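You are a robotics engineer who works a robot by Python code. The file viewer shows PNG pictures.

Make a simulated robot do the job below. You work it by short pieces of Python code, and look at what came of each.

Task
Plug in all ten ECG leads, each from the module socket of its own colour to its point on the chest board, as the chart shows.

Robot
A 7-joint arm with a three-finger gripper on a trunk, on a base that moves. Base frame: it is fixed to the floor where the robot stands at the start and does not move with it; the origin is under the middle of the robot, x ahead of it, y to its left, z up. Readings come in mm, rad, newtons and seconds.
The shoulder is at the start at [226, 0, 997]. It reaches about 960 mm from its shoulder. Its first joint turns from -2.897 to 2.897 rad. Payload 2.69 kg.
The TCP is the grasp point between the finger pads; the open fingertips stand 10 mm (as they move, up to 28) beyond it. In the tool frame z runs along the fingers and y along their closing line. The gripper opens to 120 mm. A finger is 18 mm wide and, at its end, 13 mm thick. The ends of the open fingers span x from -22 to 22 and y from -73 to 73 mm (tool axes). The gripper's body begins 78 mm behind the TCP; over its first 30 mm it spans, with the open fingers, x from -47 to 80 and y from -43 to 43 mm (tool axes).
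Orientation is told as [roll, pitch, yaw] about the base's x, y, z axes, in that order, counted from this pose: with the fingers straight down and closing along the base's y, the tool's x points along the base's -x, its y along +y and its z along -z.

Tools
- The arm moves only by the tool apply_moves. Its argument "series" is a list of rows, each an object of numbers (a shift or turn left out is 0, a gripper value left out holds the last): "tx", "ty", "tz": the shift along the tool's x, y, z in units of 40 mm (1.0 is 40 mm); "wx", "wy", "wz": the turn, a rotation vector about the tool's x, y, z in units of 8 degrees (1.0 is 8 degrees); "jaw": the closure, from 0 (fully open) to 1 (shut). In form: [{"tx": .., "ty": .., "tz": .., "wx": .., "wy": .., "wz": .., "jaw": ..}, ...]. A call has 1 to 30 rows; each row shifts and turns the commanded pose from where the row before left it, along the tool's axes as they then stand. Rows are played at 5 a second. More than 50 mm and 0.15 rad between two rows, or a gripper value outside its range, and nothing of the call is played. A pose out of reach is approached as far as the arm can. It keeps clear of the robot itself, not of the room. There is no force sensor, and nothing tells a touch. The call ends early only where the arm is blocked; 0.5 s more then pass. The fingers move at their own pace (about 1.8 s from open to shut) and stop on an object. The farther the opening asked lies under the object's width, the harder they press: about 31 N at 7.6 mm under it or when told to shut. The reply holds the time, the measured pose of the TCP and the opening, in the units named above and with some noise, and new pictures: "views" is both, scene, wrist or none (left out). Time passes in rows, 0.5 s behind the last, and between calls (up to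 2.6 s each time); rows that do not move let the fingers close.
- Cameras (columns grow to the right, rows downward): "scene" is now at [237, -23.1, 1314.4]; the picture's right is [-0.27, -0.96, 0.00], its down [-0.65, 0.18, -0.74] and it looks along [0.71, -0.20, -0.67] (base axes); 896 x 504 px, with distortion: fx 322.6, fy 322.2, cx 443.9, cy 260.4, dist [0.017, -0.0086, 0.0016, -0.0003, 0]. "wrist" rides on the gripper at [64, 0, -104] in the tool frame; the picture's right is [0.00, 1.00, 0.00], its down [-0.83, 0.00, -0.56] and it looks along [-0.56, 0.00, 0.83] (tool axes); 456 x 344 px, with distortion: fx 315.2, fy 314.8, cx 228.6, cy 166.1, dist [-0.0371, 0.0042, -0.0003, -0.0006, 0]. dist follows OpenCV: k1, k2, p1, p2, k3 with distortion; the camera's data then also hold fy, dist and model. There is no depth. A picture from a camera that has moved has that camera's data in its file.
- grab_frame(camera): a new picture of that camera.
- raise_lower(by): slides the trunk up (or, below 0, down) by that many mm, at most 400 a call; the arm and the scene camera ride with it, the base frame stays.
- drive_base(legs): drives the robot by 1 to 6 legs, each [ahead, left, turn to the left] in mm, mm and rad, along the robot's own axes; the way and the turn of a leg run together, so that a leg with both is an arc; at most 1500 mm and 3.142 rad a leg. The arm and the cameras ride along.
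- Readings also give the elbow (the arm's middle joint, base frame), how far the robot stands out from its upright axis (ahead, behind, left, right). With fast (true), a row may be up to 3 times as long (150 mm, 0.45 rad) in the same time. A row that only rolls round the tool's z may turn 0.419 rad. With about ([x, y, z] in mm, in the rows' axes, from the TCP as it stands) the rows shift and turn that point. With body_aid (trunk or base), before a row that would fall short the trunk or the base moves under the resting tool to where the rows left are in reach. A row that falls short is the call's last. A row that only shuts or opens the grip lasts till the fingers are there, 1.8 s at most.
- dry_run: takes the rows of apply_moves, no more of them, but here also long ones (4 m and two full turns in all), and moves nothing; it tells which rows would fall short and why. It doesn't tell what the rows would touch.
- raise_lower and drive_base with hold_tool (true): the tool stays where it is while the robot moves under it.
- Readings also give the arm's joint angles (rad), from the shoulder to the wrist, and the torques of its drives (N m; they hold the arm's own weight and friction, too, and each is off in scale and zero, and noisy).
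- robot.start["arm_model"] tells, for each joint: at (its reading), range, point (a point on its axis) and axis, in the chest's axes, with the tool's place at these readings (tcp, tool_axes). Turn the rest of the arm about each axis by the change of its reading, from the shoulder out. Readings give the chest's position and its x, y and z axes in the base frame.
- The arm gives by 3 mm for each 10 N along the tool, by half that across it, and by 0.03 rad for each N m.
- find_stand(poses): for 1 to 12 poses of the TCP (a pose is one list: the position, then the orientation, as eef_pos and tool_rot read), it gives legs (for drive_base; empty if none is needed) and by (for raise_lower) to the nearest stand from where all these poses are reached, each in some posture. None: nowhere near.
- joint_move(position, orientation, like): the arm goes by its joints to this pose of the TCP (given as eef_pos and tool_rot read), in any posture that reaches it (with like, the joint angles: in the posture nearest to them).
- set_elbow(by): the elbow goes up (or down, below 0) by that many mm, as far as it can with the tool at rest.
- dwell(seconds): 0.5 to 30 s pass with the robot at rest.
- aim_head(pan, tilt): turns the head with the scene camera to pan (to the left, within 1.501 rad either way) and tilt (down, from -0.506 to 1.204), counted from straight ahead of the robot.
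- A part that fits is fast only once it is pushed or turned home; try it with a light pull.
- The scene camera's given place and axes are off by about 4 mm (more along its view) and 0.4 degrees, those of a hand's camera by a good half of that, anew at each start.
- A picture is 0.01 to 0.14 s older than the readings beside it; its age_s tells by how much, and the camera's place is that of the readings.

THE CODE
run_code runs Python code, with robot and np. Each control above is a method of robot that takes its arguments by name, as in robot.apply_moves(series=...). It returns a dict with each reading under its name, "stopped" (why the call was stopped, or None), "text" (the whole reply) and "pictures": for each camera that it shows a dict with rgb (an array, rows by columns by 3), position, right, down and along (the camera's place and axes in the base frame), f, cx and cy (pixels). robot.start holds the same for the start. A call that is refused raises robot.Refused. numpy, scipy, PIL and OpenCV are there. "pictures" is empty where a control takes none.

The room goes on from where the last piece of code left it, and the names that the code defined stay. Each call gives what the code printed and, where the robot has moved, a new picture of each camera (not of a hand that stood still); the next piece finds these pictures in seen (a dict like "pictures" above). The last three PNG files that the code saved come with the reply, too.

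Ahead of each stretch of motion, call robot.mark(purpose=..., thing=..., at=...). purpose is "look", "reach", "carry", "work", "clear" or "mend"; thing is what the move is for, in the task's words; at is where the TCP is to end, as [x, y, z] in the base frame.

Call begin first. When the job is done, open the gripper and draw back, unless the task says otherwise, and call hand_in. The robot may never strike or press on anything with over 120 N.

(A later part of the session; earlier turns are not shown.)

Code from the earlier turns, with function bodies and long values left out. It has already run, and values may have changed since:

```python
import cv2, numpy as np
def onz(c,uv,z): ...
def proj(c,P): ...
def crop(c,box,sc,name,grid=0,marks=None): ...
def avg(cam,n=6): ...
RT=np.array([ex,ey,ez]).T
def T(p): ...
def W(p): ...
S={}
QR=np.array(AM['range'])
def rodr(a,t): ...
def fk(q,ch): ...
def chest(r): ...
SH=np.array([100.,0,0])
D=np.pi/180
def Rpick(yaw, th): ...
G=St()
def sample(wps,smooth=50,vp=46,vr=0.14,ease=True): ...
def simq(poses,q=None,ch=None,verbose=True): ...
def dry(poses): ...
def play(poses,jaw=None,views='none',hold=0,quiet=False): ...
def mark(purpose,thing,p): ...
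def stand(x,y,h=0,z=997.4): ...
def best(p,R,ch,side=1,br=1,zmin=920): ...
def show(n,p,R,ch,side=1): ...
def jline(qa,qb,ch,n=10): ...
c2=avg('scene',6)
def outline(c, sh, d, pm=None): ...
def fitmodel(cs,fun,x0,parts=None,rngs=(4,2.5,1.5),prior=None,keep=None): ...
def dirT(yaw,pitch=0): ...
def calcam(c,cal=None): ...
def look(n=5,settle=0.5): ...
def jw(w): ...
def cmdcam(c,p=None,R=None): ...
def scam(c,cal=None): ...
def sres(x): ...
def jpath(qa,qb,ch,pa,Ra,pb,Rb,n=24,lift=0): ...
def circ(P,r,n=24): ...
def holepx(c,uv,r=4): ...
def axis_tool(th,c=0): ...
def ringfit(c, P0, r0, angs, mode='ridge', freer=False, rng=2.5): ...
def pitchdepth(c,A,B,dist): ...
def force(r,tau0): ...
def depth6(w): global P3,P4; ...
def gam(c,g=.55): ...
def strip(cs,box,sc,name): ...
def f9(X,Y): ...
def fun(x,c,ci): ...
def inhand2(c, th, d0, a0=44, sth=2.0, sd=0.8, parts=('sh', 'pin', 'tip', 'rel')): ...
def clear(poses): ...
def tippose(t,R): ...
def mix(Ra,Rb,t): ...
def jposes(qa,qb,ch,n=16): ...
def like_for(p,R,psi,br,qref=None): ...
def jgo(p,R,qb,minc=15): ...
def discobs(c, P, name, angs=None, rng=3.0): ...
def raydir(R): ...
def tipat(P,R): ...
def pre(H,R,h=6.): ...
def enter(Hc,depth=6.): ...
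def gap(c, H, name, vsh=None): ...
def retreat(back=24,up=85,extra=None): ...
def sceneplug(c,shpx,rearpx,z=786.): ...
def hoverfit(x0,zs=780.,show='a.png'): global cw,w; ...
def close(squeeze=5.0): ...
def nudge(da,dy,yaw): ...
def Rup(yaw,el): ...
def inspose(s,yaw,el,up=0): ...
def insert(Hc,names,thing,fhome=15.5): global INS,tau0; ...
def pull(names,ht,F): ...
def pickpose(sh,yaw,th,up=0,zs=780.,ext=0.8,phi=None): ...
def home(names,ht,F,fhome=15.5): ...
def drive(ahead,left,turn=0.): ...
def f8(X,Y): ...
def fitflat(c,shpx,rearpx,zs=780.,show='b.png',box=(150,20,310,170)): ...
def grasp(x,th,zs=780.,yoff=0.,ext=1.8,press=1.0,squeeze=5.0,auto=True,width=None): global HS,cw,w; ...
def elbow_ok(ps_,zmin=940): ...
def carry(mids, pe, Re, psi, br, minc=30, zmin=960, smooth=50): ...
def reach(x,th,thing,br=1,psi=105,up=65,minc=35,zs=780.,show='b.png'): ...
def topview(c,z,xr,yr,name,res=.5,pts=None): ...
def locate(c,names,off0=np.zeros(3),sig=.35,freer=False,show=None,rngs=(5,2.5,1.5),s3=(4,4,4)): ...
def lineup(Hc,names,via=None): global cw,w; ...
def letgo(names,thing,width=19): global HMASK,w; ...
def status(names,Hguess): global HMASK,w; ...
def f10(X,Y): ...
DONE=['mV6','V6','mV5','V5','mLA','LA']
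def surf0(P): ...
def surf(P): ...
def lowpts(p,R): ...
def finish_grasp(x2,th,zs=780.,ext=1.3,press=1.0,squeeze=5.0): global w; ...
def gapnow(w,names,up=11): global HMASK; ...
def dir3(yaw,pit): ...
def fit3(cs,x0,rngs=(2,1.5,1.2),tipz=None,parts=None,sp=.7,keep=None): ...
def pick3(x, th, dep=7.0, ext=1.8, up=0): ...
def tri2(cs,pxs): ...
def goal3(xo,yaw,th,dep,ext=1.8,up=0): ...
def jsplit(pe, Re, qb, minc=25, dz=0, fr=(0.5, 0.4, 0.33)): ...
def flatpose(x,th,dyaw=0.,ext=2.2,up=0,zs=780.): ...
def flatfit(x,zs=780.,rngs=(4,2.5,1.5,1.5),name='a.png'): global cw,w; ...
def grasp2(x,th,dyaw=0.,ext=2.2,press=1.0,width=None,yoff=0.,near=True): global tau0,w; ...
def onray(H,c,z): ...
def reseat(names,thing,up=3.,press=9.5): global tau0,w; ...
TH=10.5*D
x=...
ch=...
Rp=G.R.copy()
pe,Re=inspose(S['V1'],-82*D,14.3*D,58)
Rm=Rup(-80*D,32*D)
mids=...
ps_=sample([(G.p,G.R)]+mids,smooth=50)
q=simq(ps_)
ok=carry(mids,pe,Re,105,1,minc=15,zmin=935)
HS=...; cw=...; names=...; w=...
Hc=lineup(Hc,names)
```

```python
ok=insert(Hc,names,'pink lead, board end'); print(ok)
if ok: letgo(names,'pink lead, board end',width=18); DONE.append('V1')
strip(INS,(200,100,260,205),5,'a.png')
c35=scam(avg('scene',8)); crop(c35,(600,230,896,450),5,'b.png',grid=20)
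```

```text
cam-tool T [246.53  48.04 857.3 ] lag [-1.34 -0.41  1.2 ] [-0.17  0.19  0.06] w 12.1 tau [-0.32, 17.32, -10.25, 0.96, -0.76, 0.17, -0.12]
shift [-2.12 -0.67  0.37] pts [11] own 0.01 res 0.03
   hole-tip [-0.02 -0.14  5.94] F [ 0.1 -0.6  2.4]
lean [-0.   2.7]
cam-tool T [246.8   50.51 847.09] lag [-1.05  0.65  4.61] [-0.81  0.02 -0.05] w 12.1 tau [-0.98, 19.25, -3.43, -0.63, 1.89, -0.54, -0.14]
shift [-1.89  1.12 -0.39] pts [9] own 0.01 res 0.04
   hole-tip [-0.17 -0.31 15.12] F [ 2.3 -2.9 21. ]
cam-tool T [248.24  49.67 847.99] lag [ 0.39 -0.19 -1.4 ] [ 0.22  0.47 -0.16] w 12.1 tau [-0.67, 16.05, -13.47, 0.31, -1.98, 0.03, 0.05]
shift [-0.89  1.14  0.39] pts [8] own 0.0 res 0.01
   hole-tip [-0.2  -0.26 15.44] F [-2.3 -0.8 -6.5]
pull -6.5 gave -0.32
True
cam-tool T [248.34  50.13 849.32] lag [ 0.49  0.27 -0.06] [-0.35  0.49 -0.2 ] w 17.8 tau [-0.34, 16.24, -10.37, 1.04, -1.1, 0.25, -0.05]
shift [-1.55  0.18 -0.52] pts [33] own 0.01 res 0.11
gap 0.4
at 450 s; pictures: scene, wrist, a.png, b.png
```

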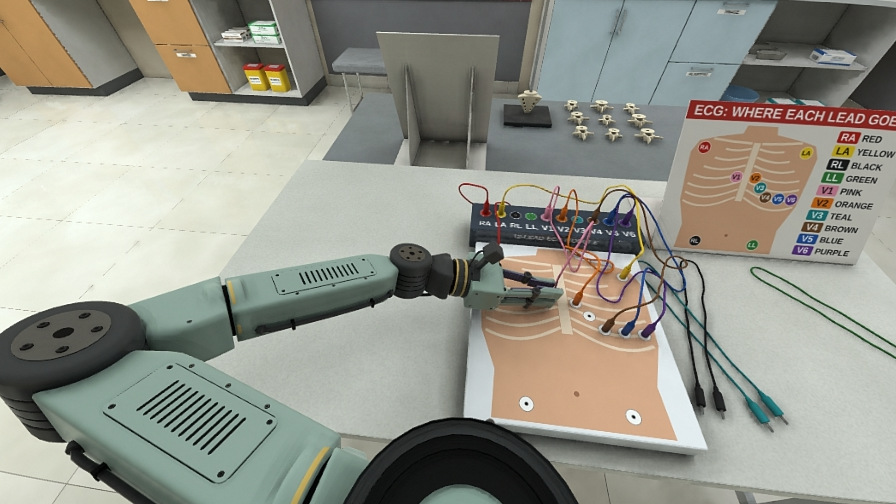

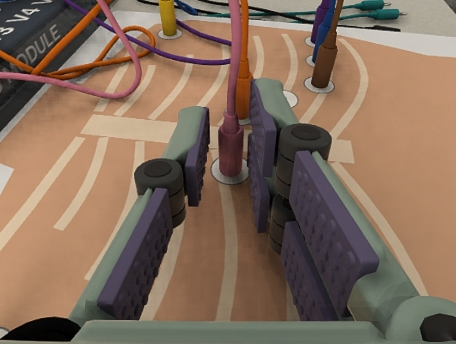

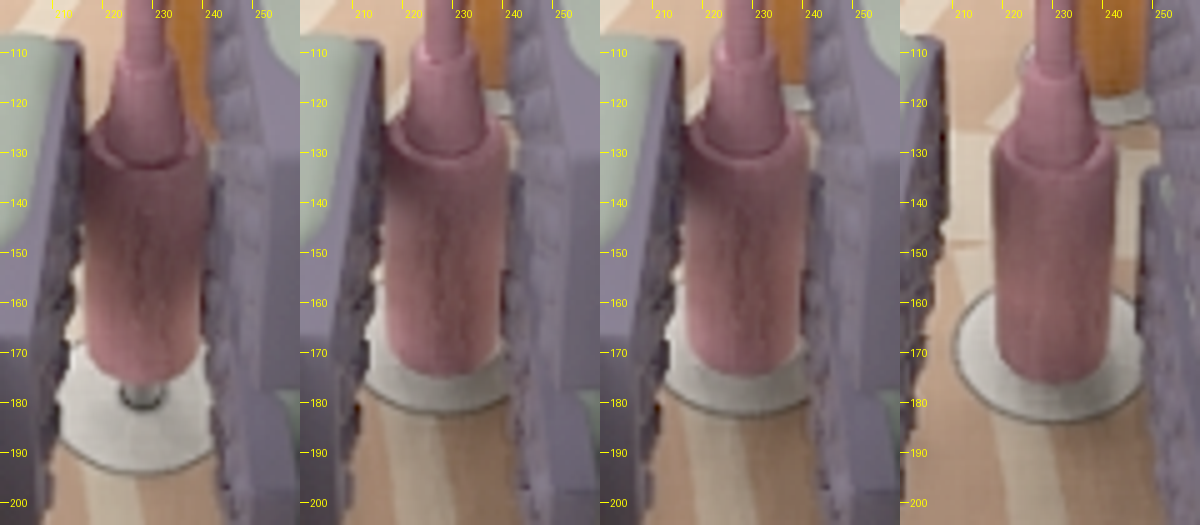

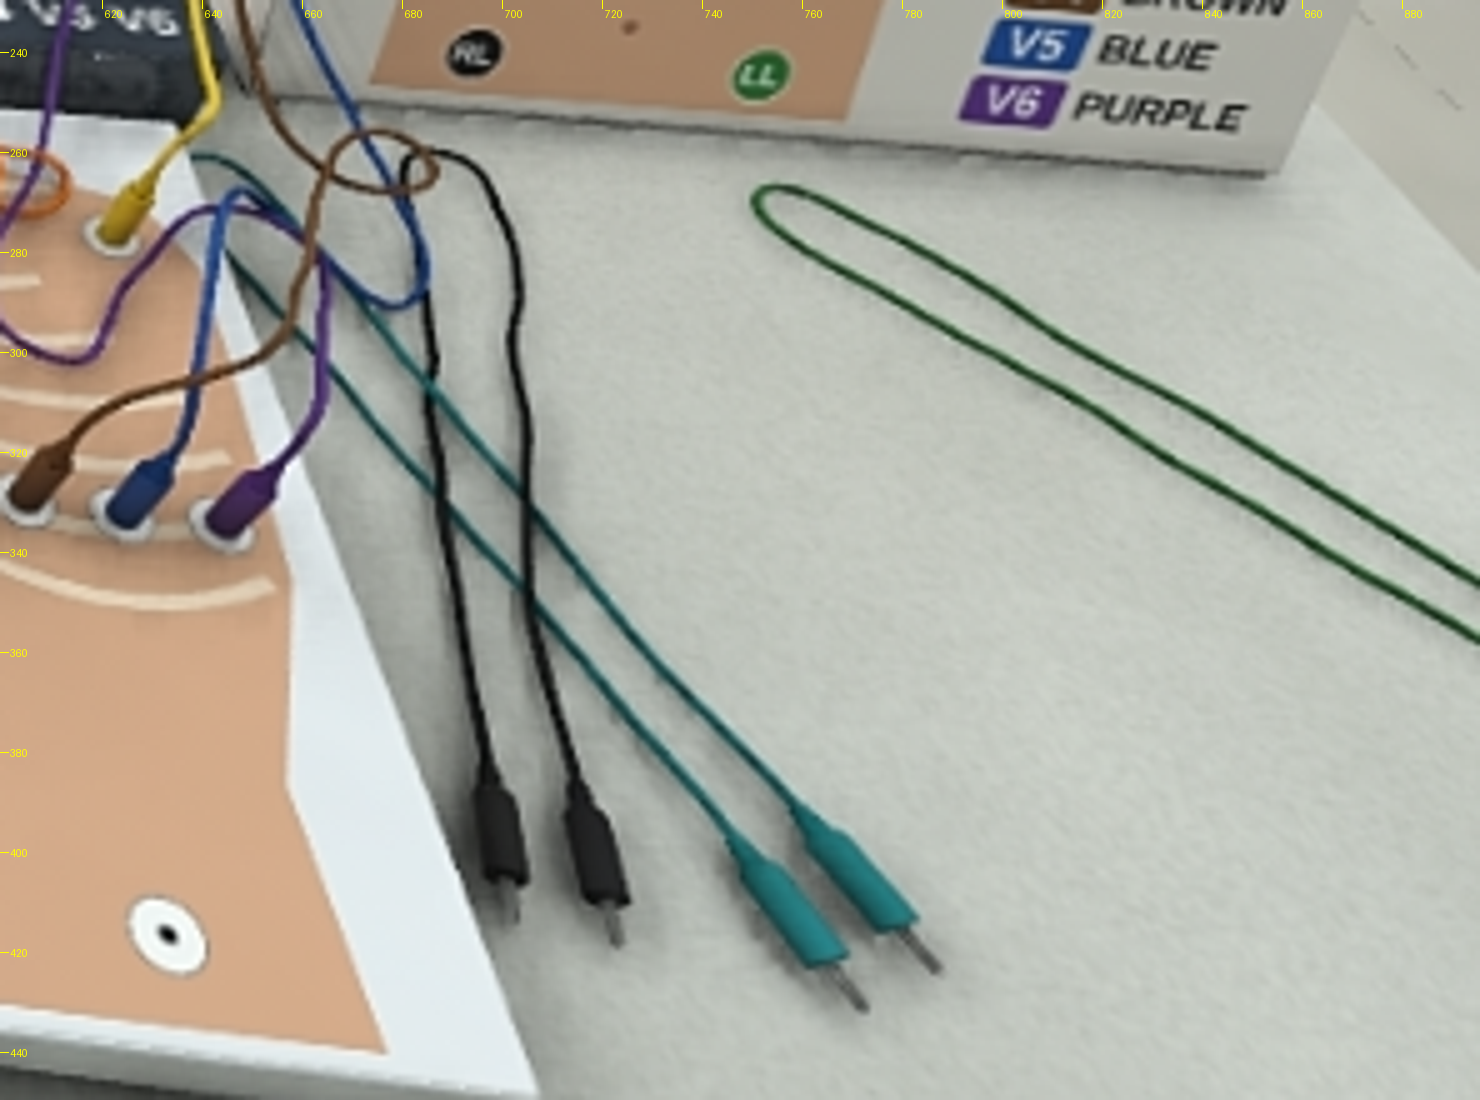

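```python
xBL=sceneplug(c35,(700.5,405),(697.5,388)); xBR=sceneplug(c35,(721,409),(716,392)); xTL=sceneplug(c35,(764,421),(750,403.5)); xTR=sceneplug(c35,(779,413.5),(764.5,397))
topview(c2,783,(0,480),(-760,-120),'a.png',res=.5)
print(QR.T)
def m(p,R,ch,side=1):
    o=[best(p,R,ch,side,br) for br in (1,-1)]; return '/'.join('%.2f'%b[3] if b else ' -- ' for b in o)
PHI=3.5*D
HSd=dict(HS)
P={'BR':flatpose(xBR,10.5*D),'TR':flatpose(xTR,10.5*D),'G':flatpose(np.array([190,-630,-135*D]),10.5*D),'G2':flatpose(np.array([150,-480,-80*D]),10.5*D),
 'RL45':inspose(S['RL'],-45*D,12*D,0),'RL65':inspose(S['RL'],-65*D,12*D,0),'LL55':inspose(S['LL'],-55*D,12*D,0),'V3':inspose(S['V3'],-51*D,14*D,0),'V3u':inspose(S['V3'],-51*D,14*D,70),
 'mRL':inspose(S['mRL'],5*D,12*D,0),'mLL':inspose(S['mLL'],-3*D,12*D,0),'mV3':inspose(S['mV3'],-3*D,12*D,0)}
print('            ',' '.join('%9s'%k for k in P))
for sx in (-130,-190,-250):
  for sy in (-80,-160,-240):
    ch=stand(sx,sy); print((sx,sy),' '.join(m(*P[k],ch) for k in P))
```

```text
plug [ 103.7 -190.9] yaw 168.0 res 0.12
plug [ 100.3 -218. ] yaw 170.2 res 0.10
plug [  89.7 -275.5] yaw -163.3 res 0.14
plug [ 103.1 -302. ] yaw -159.6 res 0.17
[[-2.862 -1.152 -2.566  0.035 -2.862 -2.007 -3.002]
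 [ 2.862  2.164  2.566  2.566  2.862  2.007  3.002]]
                    BR        TR         G        G2      RL45      RL65      LL55        V3       V3u       mRL       mLL       mV3
(-130, -80) 0.19/0.19 0.24/0.24 0.54/0.54 0.44/0.47 0.24/0.14 0.42/0.16  -- / --  0.14/0.13 0.11/0.11  -- /0.30 0.07/0.30  -- /0.21
(-130, -160) 0.12/0.12 0.13/0.13 0.54/0.54 0.27/0.27 0.36/0.15 0.49/0.13 0.12/0.12 0.34/0.27 0.31/0.28 0.08/0.42 0.19/0.43 0.02/0.28
(-130, -240) 0.11/0.11 0.08/0.08 0.54/0.54 0.11/0.11 0.46/0.12 0.32/0.11 0.36/0.17 0.54/0.19 0.53/0.20 0.25/0.52 0.42/0.52 0.15/0.39
(-190, -80) 0.37/0.37 0.41/0.41 0.49/0.49 0.26/0.53 0.26/0.21 0.48/0.15  -- / --  0.26/0.26 0.24/0.24  -- /0.48 0.02/0.48  -- /0.40
(-190, -160) 0.30/0.30 0.31/0.31 0.54/0.54 0.21/0.41 0.48/0.15 0.50/0.12 0.17/0.16 0.45/0.27 0.43/0.32 0.06/0.52 0.18/0.52 0.01/0.46
(-190, -240) 0.29/0.29 0.27/0.27 0.54/0.54 0.10/0.27 0.50/0.11 0.39/0.10 0.40/0.17 0.55/0.19 0.53/0.31 0.23/0.53 0.53/0.53 0.15/0.52
(-250, -80) 0.43/0.43 0.47/0.47 0.50/0.50 0.09/0.54 0.31/0.22 0.55/0.14 0.04/0.04 0.41/0.41 0.39/0.39  -- /0.53 0.03/0.53  -- /0.52
(-250, -160) 0.41/0.41 0.47/0.47 0.52/0.52 0.04/0.54 0.55/0.15 0.51/0.11 0.24/0.24 0.54/0.26 0.53/0.45 0.06/0.54 0.19/0.54 0.02/0.53
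(-250, -240) 0.39/0.39 0.46/0.46 0.53/0.53  -- /0.44 0.51/0.15 0.44/0.10 0.47/0.17 0.49/0.18 0.54/0.33 0.26/0.55 0.50/0.55 0.16/0.53
at 450 s; pictures: a.png
```

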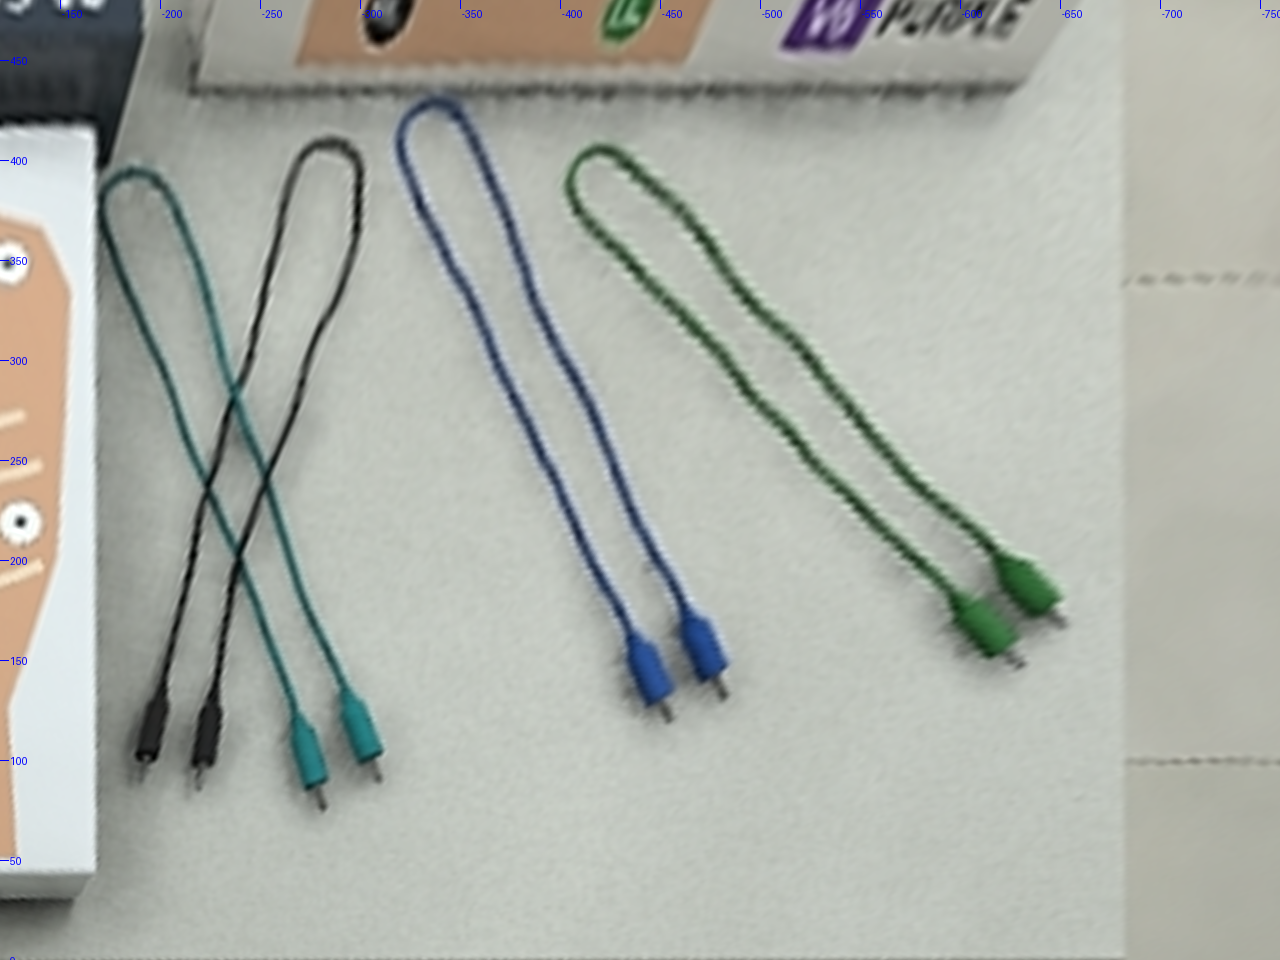

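```python
ch=chest(G.r); sh0=T(ch[0]+ch[1]@SH); print(sh0, G.r['robot x, y, heading']); ch2=stand(-220,-200)
for k in ('BR','TR','G','RL45','RL65','LL55','V3','mRL','mV3'): show(k,*P[k],ch2)
TH=10.5*D; pp,Rp=flatpose(xBR,TH,up=150); ph=pp+RT@np.array([sh0[0]+220,sh0[1]+200,0]); qb=like_for(ph,Rp,95,1); print(T(ph),qb)
p1=G.p-26*G.R[:,2]+[0,0,4]; p2=G.p-50*G.R[:,2]+[0,0,85]; ps_=sample([(G.p,G.R),(p1,G.R),(p2,G.R)],smooth=20,vp=32); q=simq(ps_); jline(q,qb,ch,6)
```

```text
[-112.155  168.991  994.2  ] [333.8, -15.5, -0.158]
BR          psi 100 [-1.06  1.78  1.55  2.18  1.21  1.53 -0.92] m 0.39 ez 1072 | psi 100 [-1.06  1.78  1.55  2.18 -1.94 -1.53  2.22] m 0.39 ez 1072 |
TR          psi 100 [-0.95  1.78  1.55  2.19  1.2   1.41 -1.56] m 0.38 ez 1072 | psi 100 [-0.95  1.78  1.55  2.19 -1.94 -1.41  1.58] m 0.38 ez 1072 |
G           psi 90 [-0.05  1.63  1.52  1.46  1.41  1.47 -2.2 ] m 0.54 ez 1020 | psi 90 [-0.05  1.63  1.52  1.46 -1.73 -1.47  0.95] m 0.54 ez 1020 |
RL45        psi 105 [-2.26  1.67  1.87  1.9   0.08  1.12  1.82] m 0.49 ez 1023 | psi 85 [-2.31  1.39  1.67  1.9  -2.73 -1.19 -1.63] m 0.13 ez 931 |
RL65        psi 105 [-2.02  1.65  1.87  1.63  0.13  1.49  1.85] m 0.52 ez 1015 | psi 85 [-2.07  1.4   1.63  1.63 -2.76 -1.55 -1.54] m 0.11 ez 934 |
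LL55        psi 105 [-2.26  1.7   1.9   2.25  0.13  0.94  1.82] m 0.31 ez 1032 | psi 85 [-2.33  1.39  1.75  2.25 -2.66 -1.03 -1.68] m 0.20 ez 928 |
V3          psi 100 [-1.84  1.62  1.81  1.94  0.15  0.76  1.65] m 0.55 ez 1006 | psi 85 [-1.88  1.4   1.66  1.94 -2.64 -0.83 -1.78] m 0.22 ez 935 |
mRL         psi 130 [-1.28  2.01  2.15  1.8  -2.7   0.51 -2.54] m 0.16 ez 1132 | psi 100 [-1.44  1.63  1.78  1.8  -0.05 -0.43  1.51] m 0.53 ez 1011 |
mV3         psi 130 [-1.17  2.04  2.12  1.96 -2.8   0.62 -2.45] m 0.06 ez 1145 | psi 100 [-1.34  1.64  1.78  1.96 -0.03 -0.55  1.48] m 0.52 ez 1015 |
[236.897 147.606 960.919] [-1.057  1.879  1.207  2.026  0.942  1.807 -0.93 ]
ok 5 q [-1.599  1.809  1.645  2.305  0.007  0.725  1.608] psi 104 min margin 0.25 min elbow z 1029
0.0 [245.  71. 940.] [ 0.13 -0.96 -0.25] [ 0.04 -0.24  0.97] wrist [ 209.  324. 1005.]
0.17 [213.  57. 936.] [-0.08 -0.93 -0.37] [ 0.26 -0.38  0.89] wrist [ 233.  301. 1033.]
0.33 [190.  59. 925.] [-0.24 -0.82 -0.52] [ 0.44 -0.57  0.7 ] wrist [ 253.  274. 1063.]
0.5 [180.  74. 914.] [-0.33 -0.65 -0.68] [ 0.57 -0.71  0.4 ] wrist [ 267.  246. 1094.]
0.67 [186.  97. 909.] [-0.35 -0.45 -0.82] [ 0.71 -0.7   0.09] wrist [ 277.  215. 1126.]
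0.83 [205. 123. 915.] [-0.29 -0.23 -0.93] [ 0.85 -0.51 -0.14] wrist [ 282.  185. 1159.]
1.0 [232. 147. 933.] [-0.19 -0.03 -0.98] [ 0.97 -0.18 -0.18] wrist [ 282.  154. 1192.]
at 450 s; pictures: none, as the robot has not moved
```

```python
play(ps_,quiet=True); mark('reach','black lead, board end',flatpose(xBR,TH)[0]); ok=jgo(ph,Rp,qb,30)
if ok:
    r=drive(-108,-369,0.007); c36=scam(avg('scene',6)); w=look(4,0)
    crop(c36,(200,100,800,460),2.5,'a.png',grid=20)
```

```text
t 455.3 T [236.4 147.3 962. ] err [-0.52 -0.29  1.08] [0.06 0.29 0.07] w 17.8 q [-1.058, 1.887, 1.216, 2.021, 0.937, 1.799, -0.925] stopped None
stopped None shoulder [-221.6 -196.2  997.1] heading -0.007 tool [ 129.  -217.8  961. ]
cam-tool T [ 128.49 -217.2   960.78] lag [-0.55  0.56 -0.21] [ 0.12 -0.    0.07] w 17.8 tau [-0.38, 18.07, -10.71, -2.71, -0.42, 0.05, -0.09]
at 459 s; pictures: scene, wrist, a.png
```

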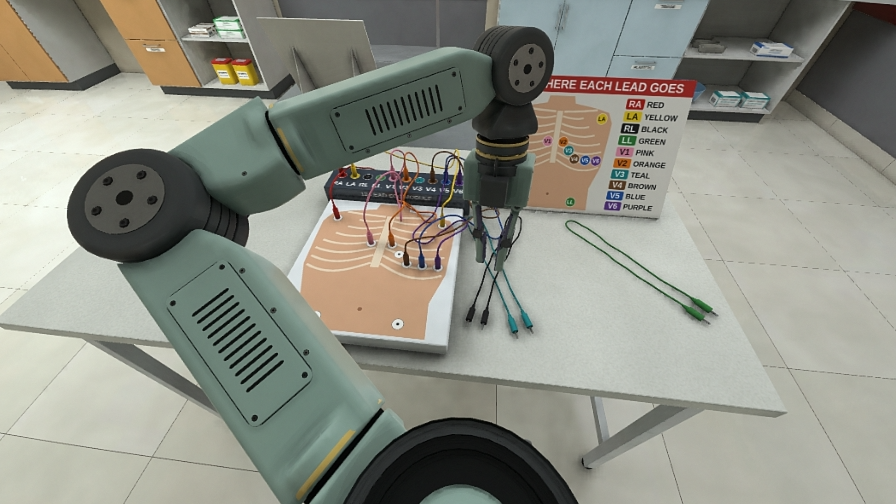

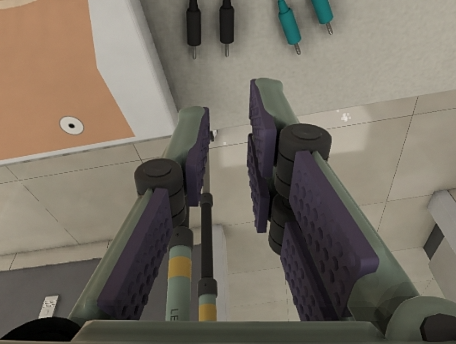

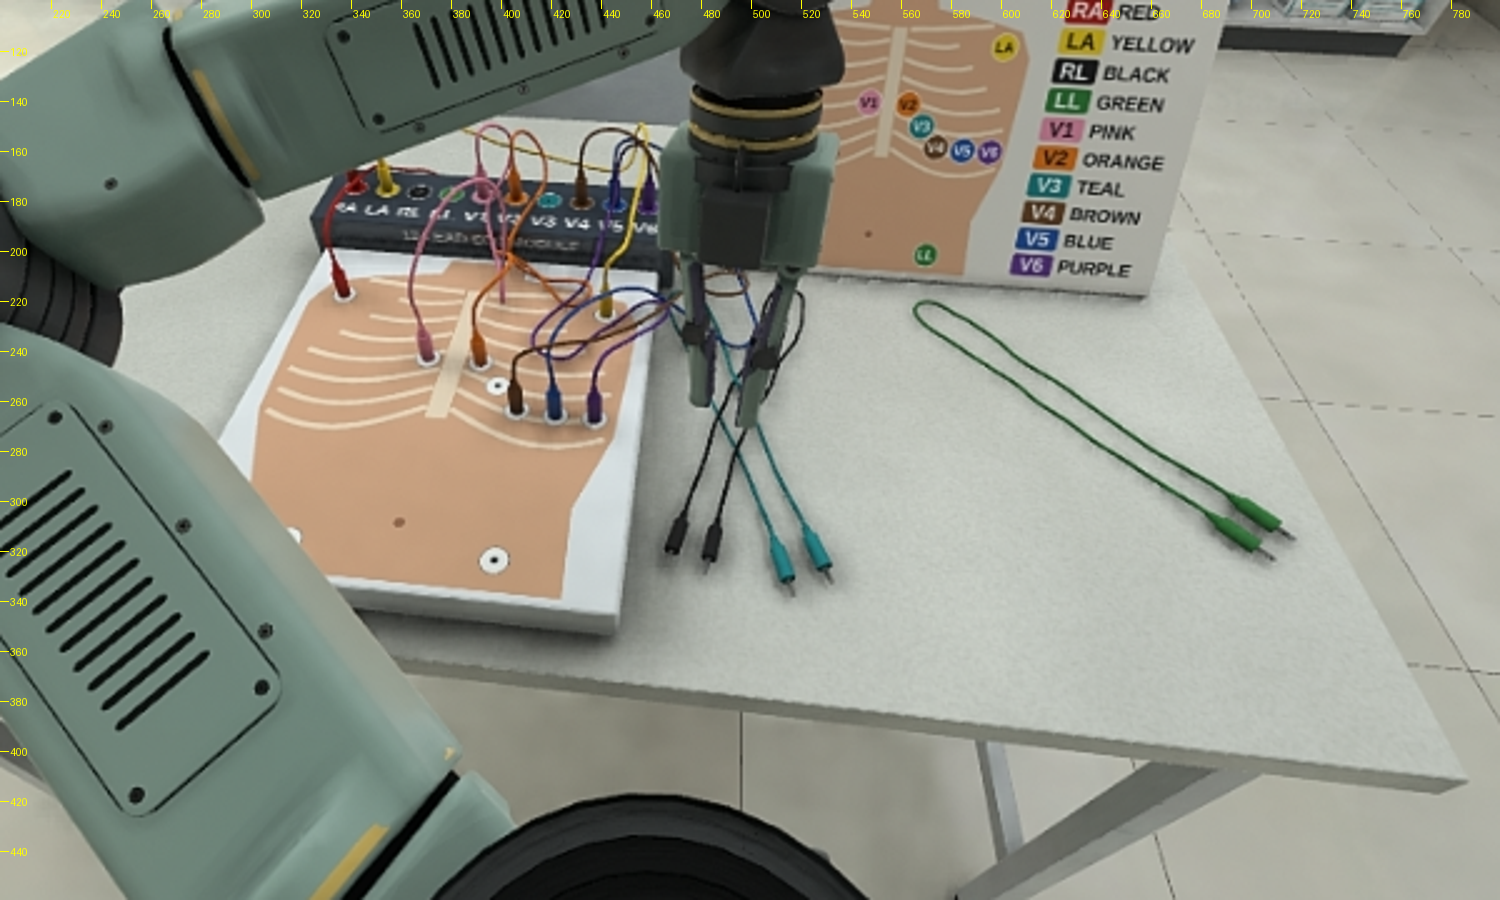

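```python
pp,Rp=flatpose(xBR,TH,up=50); qb=like_for(pp,Rp,100,1); ok=jgo(pp,Rp,qb,5)
if ok:
    x=hoverfit(xBR,show='b.png'); xl,e,_=fitmodel([cw],lambda x,c,ci:outline(c,W([x[0],x[1],786]),dirT(x[2])),xBL+(x-xBR),rngs=(4,2.5,1.5)); print(xl[:2],xl[2]/D,'lateral',(xl[:2]-x[:2])@np.array([np.sin(x[2]),-np.cos(x[2])]))
```

```text
t 459.8 T [ 128.7 -221.1  860.7] err [-0.36  0.29 -0.22] [-0.04  0.36  0.09] w 17.8 q [-1.065, 1.845, 1.445, 2.136, 1.087, 1.593, -0.909] stopped None
cam-tool T [ 129.56 -220.46  861.86] lag [0.51 0.93 0.94] [-0.04  0.21  0.29] w 17.8 tau [-0.13, 18.28, -11.35, -1.75, -0.35, 0.1, -0.11]
plug [ 100.74 -221.61] yaw 170.0 res 0.15 moved [ 0.42 -3.64 -0.  ]
[  97.231 -192.79 ] 167.77893538287242 lateral 27.770555597880083
at 460 s; pictures: scene, wrist, b.png
```

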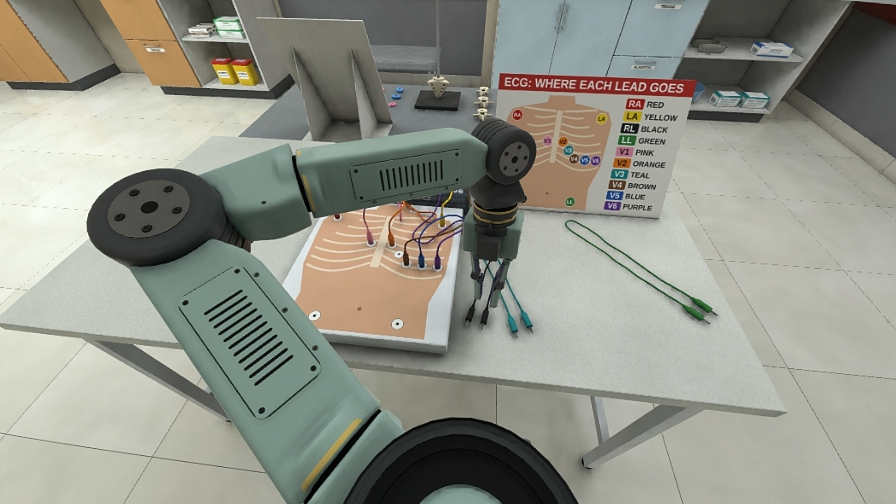

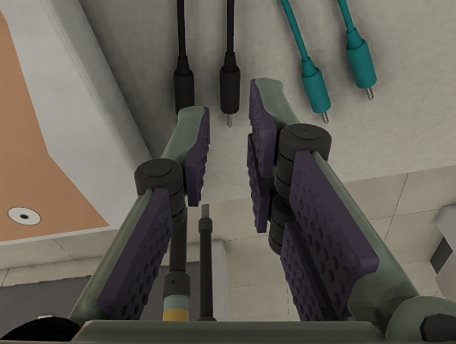

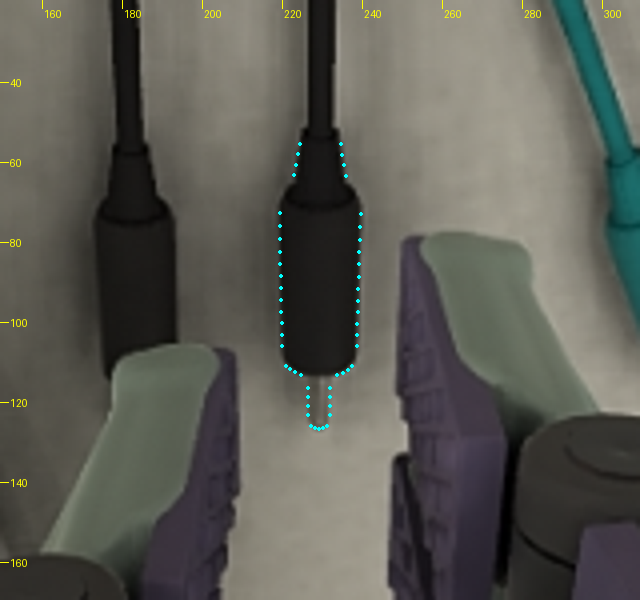

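```python
TH=9*D; ok=grasp2(x,TH,ext=2.5,yoff=1.8); print(ok)
```

```text
cam-tool T [ 128.83 -226.37  816.9 ] lag [-0.    0.48  0.32] [-0.18  0.12  0.33] w 17.8 tau [-0.11, 18.18, -10.97, -1.25, -0.33, 0.03, -0.07]
fit [ 100.66 -222.43] yaw 170.1 moved [-0.08 -0.83  0.  ] res 0.20
cam-tool T [ 128.8  -223.85  809.98] lag [-0.11  2.91  0.45] [-0.15  0.1   0.23] w 17.5 tau [0.08, 17.98, -10.29, -1.1, -0.15, -0.01, -0.13]
a 47.15 (corner 43.46) y -0.82 yaw 0.09 pitch,n  res 0.12 sh [-25.474  -0.822  29.447]
F [-0.  -0.   2.4]
width 11.8
True
at 465 s; pictures: scene, wrist, a.png
```

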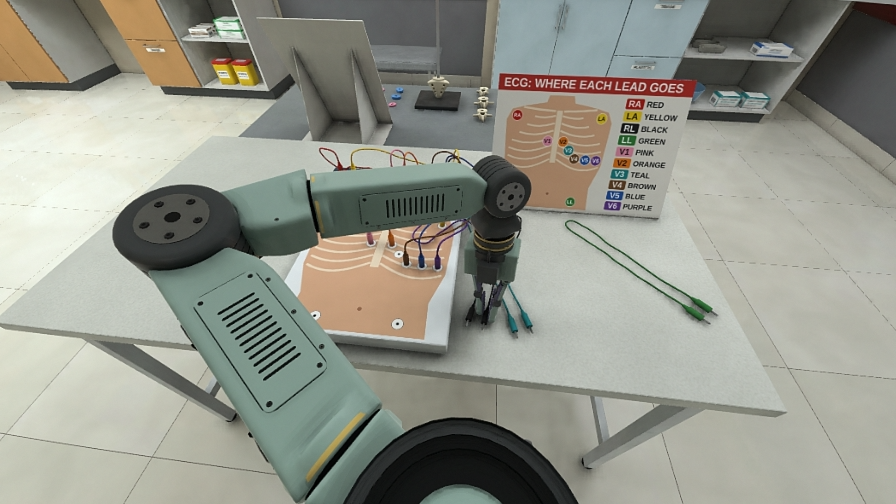

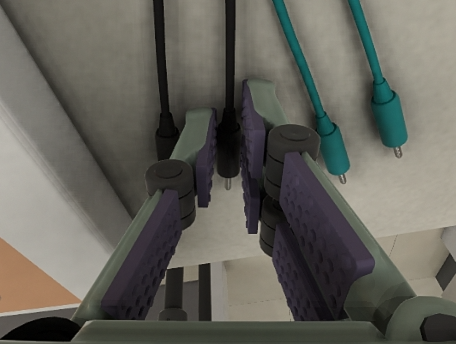

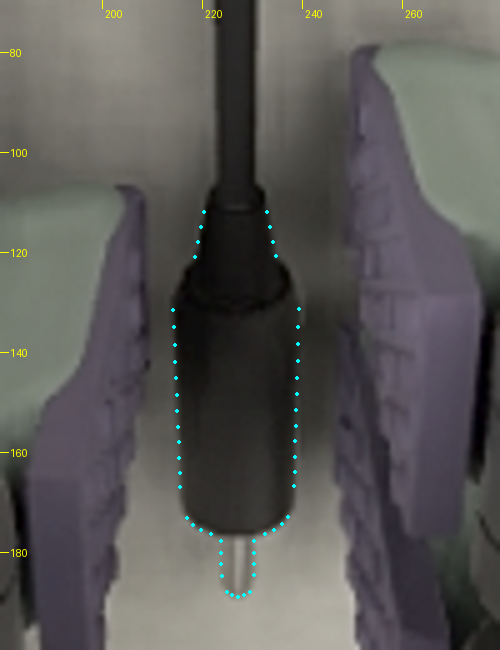

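```python
Rp=G.R.copy(); HS=inhand2(calcam(avg('wrist',4)),TH,6.1,a0=47,sd=.3,sth=.7); ch=chest(G.r)
def Rout(yaw,roll,th=9*D):
    R=Rpick(yaw,th); Q=rodr(dirT(yaw),roll)
    if (Q@R)[:,2]@dirT(yaw+np.pi/2)<0: Q=Q.T
    return Q@R
Rf=Rout(-147*D,48*D); print((Rf[:,2]@RT).round(2),(Rf[:,0]@RT).round(2))
wps=[(G.p,Rp),(G.p+[0,0,60],Rp),tippose([150,-400,905],mix(Rp,Rf,.35)),tippose([235,-680,935],mix(Rp,Rf,.75)),tippose([262,-935,945],Rf)]
ps_=sample(wps,smooth=50,vp=42); q=simq(ps_); print(clear(ps_[2:]),dry(ps_),'elbow',T(fk(q,ch)[2][3]).round())
```

```text
a 47.26 (corner 43.58) y -0.35 yaw -0.69 th 7.9 d 5.32 res 0.22 tip [-39.112  -0.521  30.887]
[ 0.27 -0.7  -0.66] [ 0.89  0.44 -0.1 ]
ok 20 q [ 0.56   1.773  1.642  0.612  1.371  0.847 -1.678] psi 97 min margin 0.25 min elbow z 1067
75.1 every row is in reach elbow [  58. -415. 1067.]
at 465 s; pictures: scene, wrist
```

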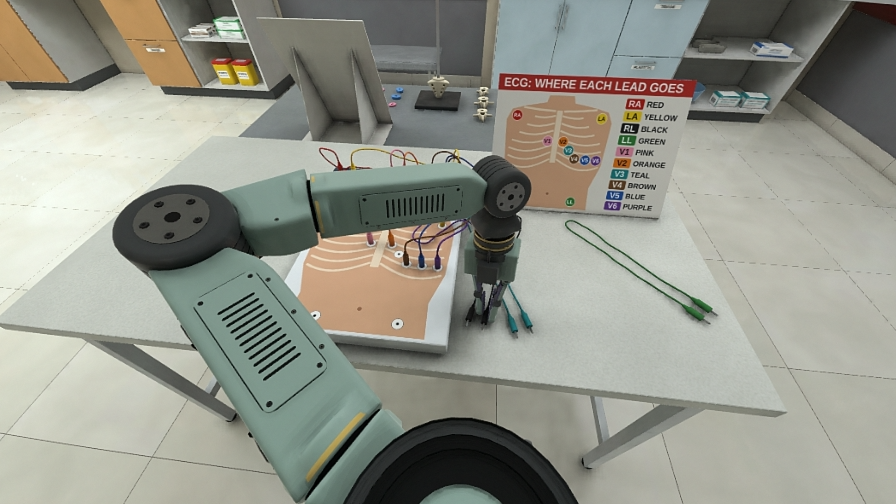

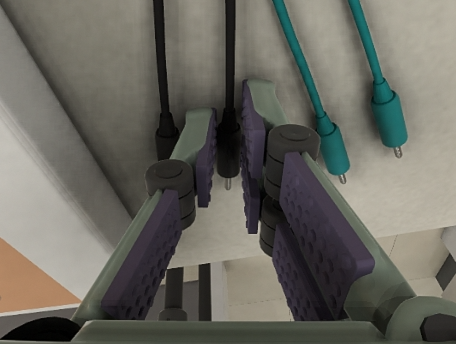

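```python
mark('work','black lead: draw it out of the teal one',ps_[-1][0]); play(ps_); c37=scam(avg('scene',6)); crop(c37,(400,190,720,370),4.5,'a.png',grid=20)
```

```text
t 469.2 T [ 288.9 -894.8  961.1] err [ 0.14  1.67 -0.61] [ 0.07 -0.02  0.1 ] w 11.8 q [0.557, 1.784, 1.667, 0.621, 1.349, 0.84, -1.682] tau [-0.42, 37.43, -8.93, -1.13, -0.08, -0.87, -0.03] elbow [  59. -414. 1068.]
at 469 s; pictures: scene, wrist, a.png
```

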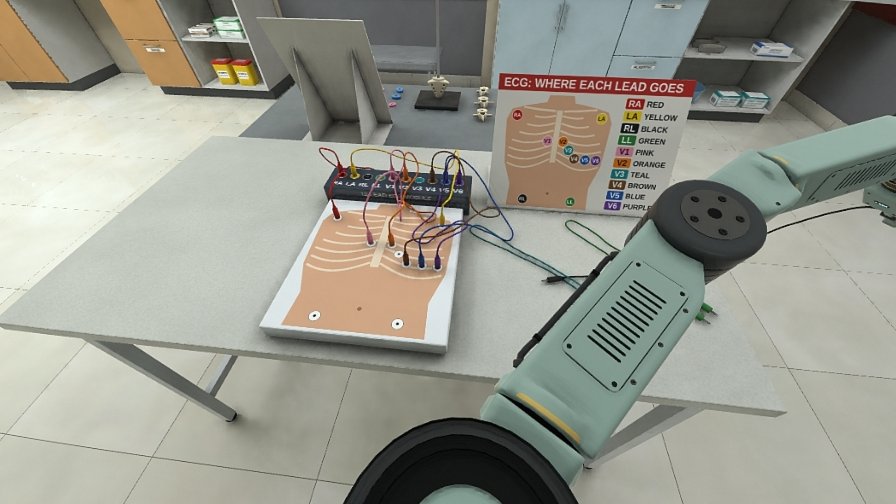

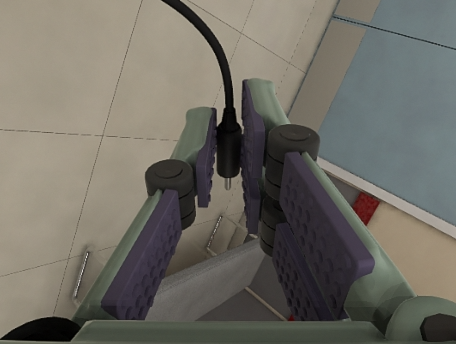

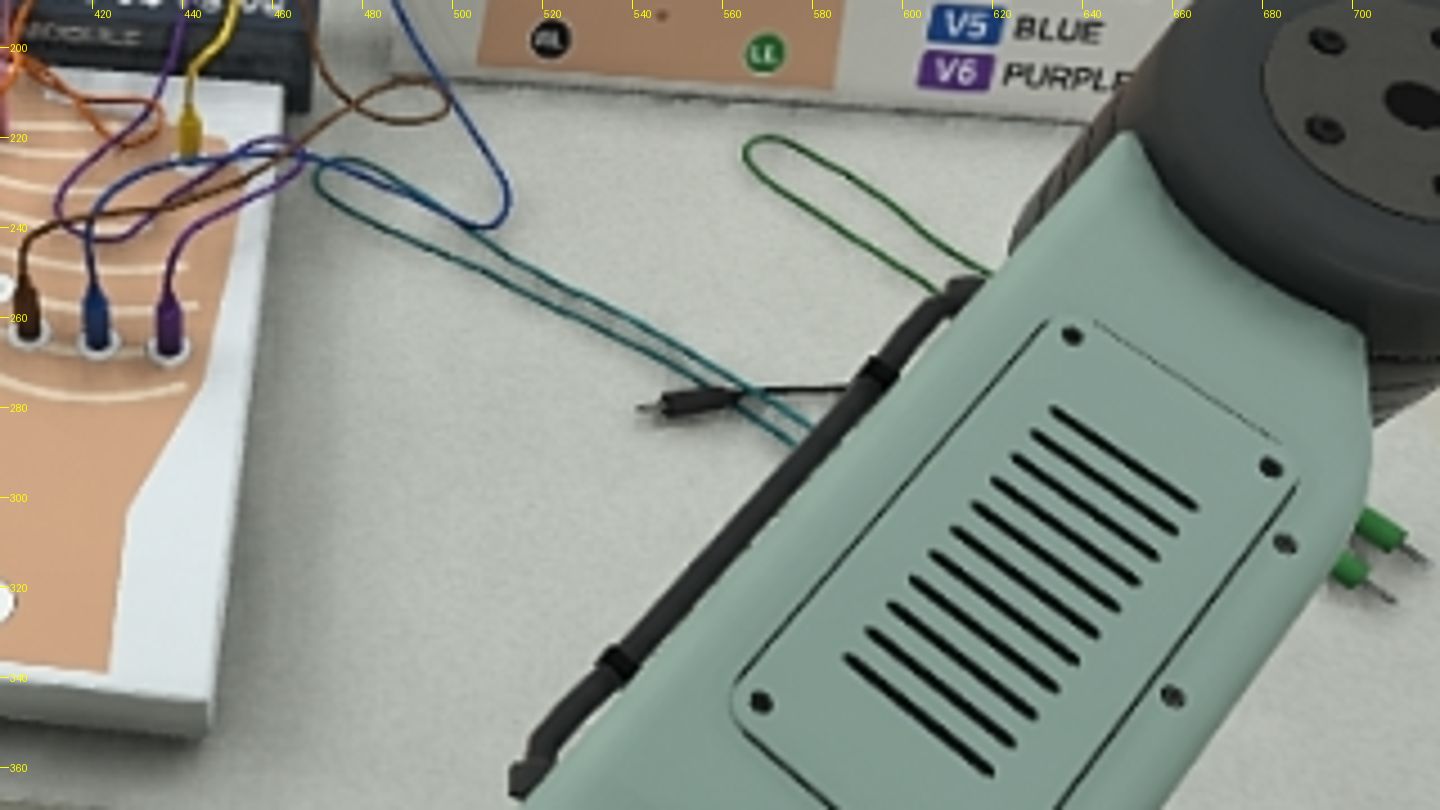

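```python
print('rear of far black plug',T(onz(c37,(563,278),786)).round(1),'tip',T(onz(c37,(542,280),786)).round(1))
def relpose(r,R): return tipat(W(r)+R@HS['d']*49.6,R)
Rf=G.R.copy(); Rt=Rup(-55*D,18*D); ch=chest(G.r)
wps=[(G.p,Rf),relpose([272,-775,1145],mix(Rf,Rt,.35)),relpose([240,-575,1285],mix(Rf,Rt,.7)),relpose([215,-410,1335],Rt),relpose([205,-380,1385],Rt)]
ps_=sample(wps,smooth=60,vp=42); q=simq(ps_); print(dry(ps_),'elbow',T(fk(q,ch)[2][3]).round(),'wrist',T(fk(q,ch)[2][5]).round())
```

```text
rear of far black plug [ 224.7 -380.1  786. ] tip [ 214.4 -336.9  786. ]
ok 19 q [-0.77   1.929  0.474  1.652  1.334  1.332 -0.338] psi 54 min margin 0.02 min elbow z 1082
every row is in reach elbow [  24.   18. 1152.] wrist [  62. -175. 1456.]
at 469 s; pictures: scene, wrist
```

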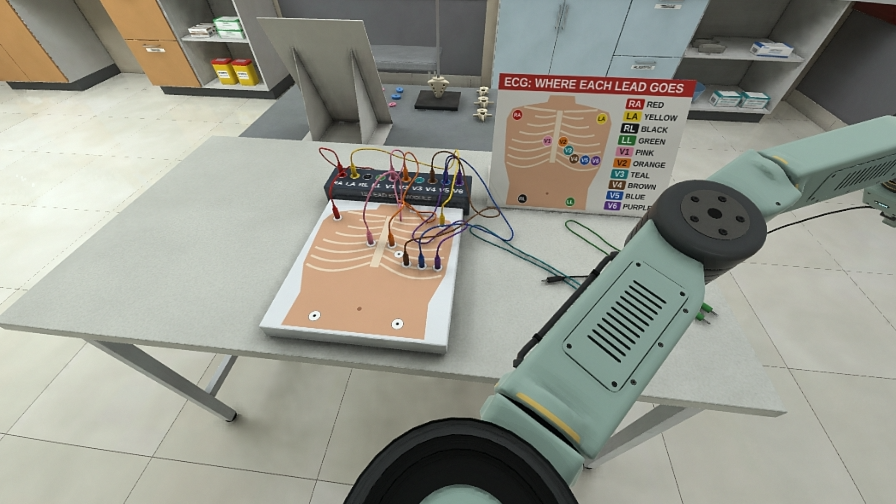

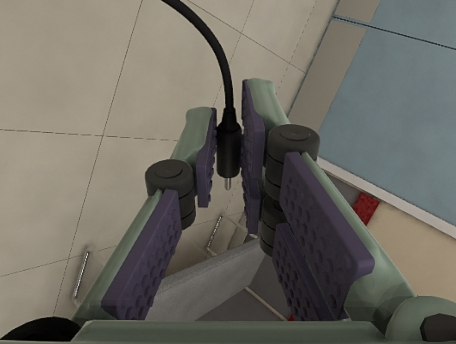

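```python
wps=[(G.p,Rf),relpose([275,-755,1125],mix(Rf,Rt,.35)),relpose([245,-565,1240],mix(Rf,Rt,.7)),relpose([222,-420,1285],Rt),relpose([210,-385,1345],Rt)]
ps_=sample(wps,smooth=50,vp=42); q=simq(ps_); print(dry(ps_))
if q is not None:
    mark('mend','black lead: lift it clear of the teal one',ps_[-1][0]); play(ps_); c38=scam(avg('scene',3)); crop(c38,(400,130,720,370),4,'a.png',grid=20)
```

```text
ok 18 q [-0.856  1.883  0.55   1.776  1.306  1.214 -0.355] psi 61 min margin 0.02 min elbow z 1082
every row is in reach
t 473.5 T [ 194.5 -362.9 1341.4] err [-0.56  0.82 -1.52] [0.04 0.08 0.15] w 11.8 q [-0.754, 1.831, 0.483, 1.777, 1.407, 1.33, -0.386] tau [0.05, 19.52, -8.49, -1.83, 1.0, -1.09, -0.16] elbow [  39.   24. 1115.]
at 475 s; pictures: scene, wrist, a.png
```

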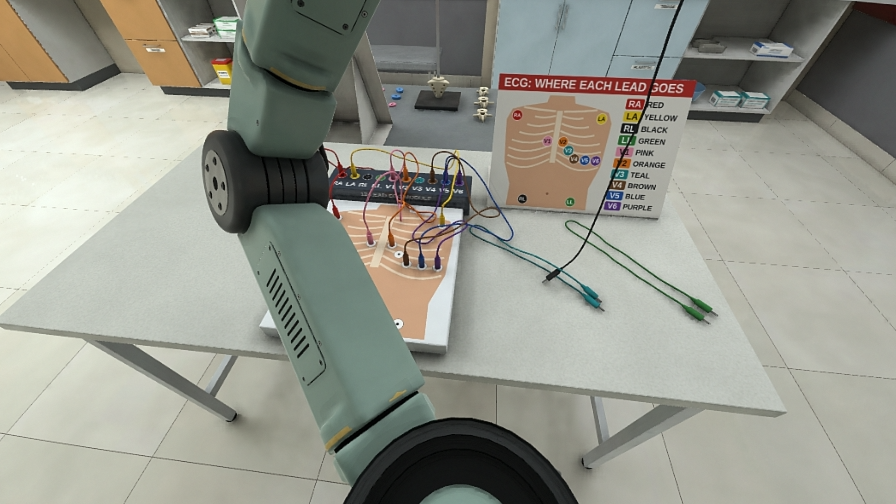

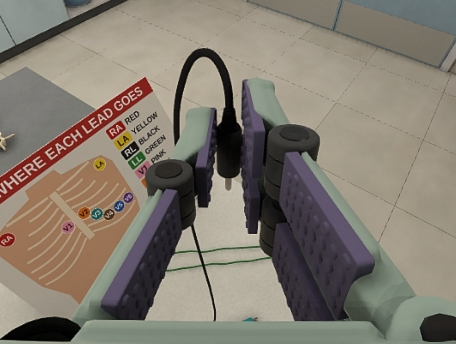

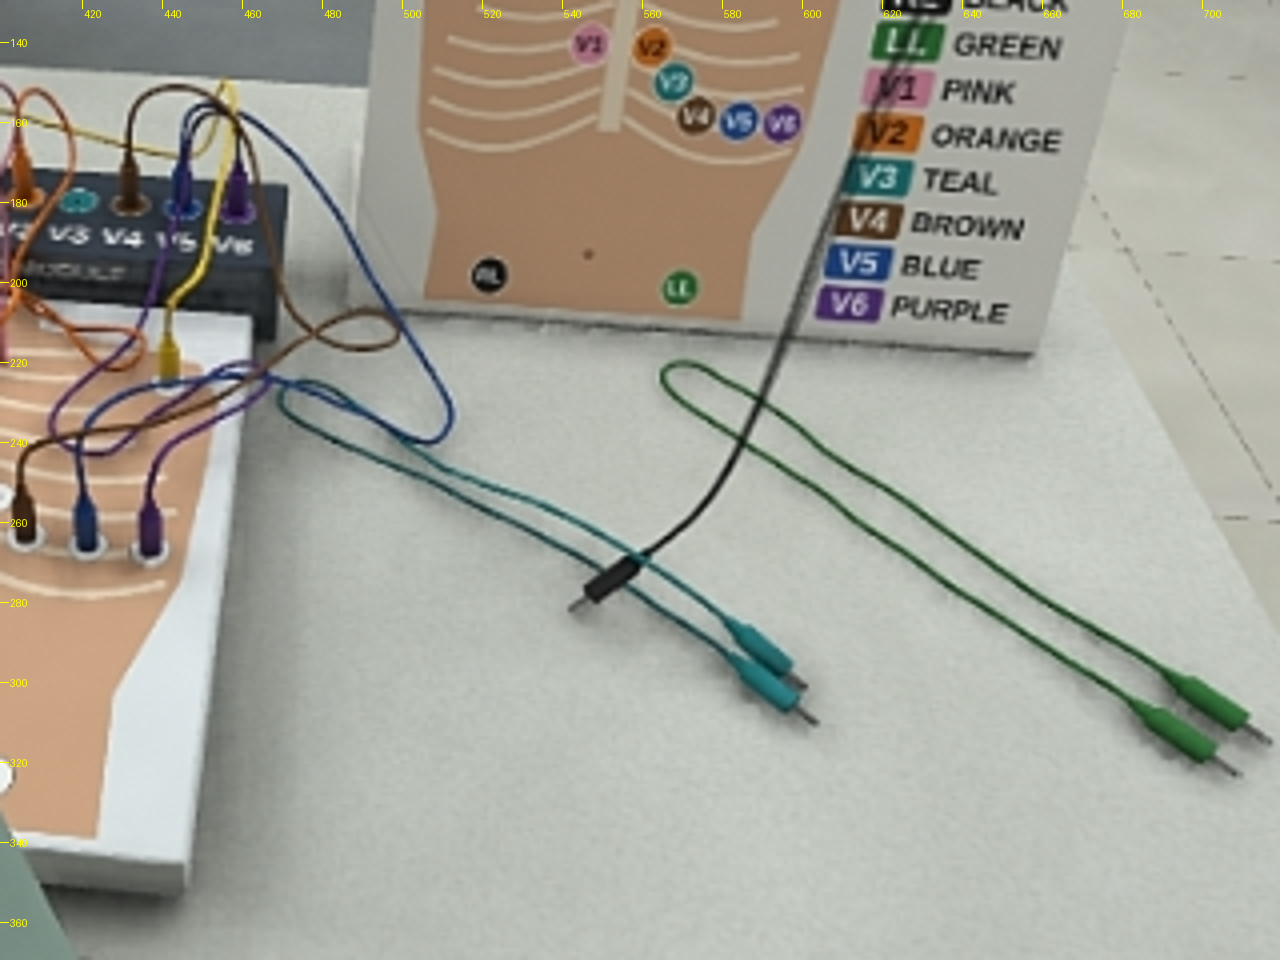

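```python
p1=G.p+RT@np.array([0,-15,78.]); ps_=sample([(G.p,G.R),(p1,G.R)],vp=22); print(dry(ps_))
mark('mend','black lead: lift it clear of the teal one',p1); play(ps_); c38=scam(avg('scene',1)); crop(c38,(480,190,720,370),5,'a.png',grid=20)
```

```text
every row is in reach
t 475.9 T [ 195.3 -377.7 1420.9] err [ 0.28  0.97 -0.02] [0.01 0.12 0.04] w 11.8 q [-0.682, 2.028, 0.476, 1.497, 1.358, 1.374, -0.321] tau [0.23, 18.4, -7.59, -1.85, 0.91, -1.11, -0.14] elbow [  28.  -15. 1186.]
at 477 s; pictures: scene, wrist, a.png
```

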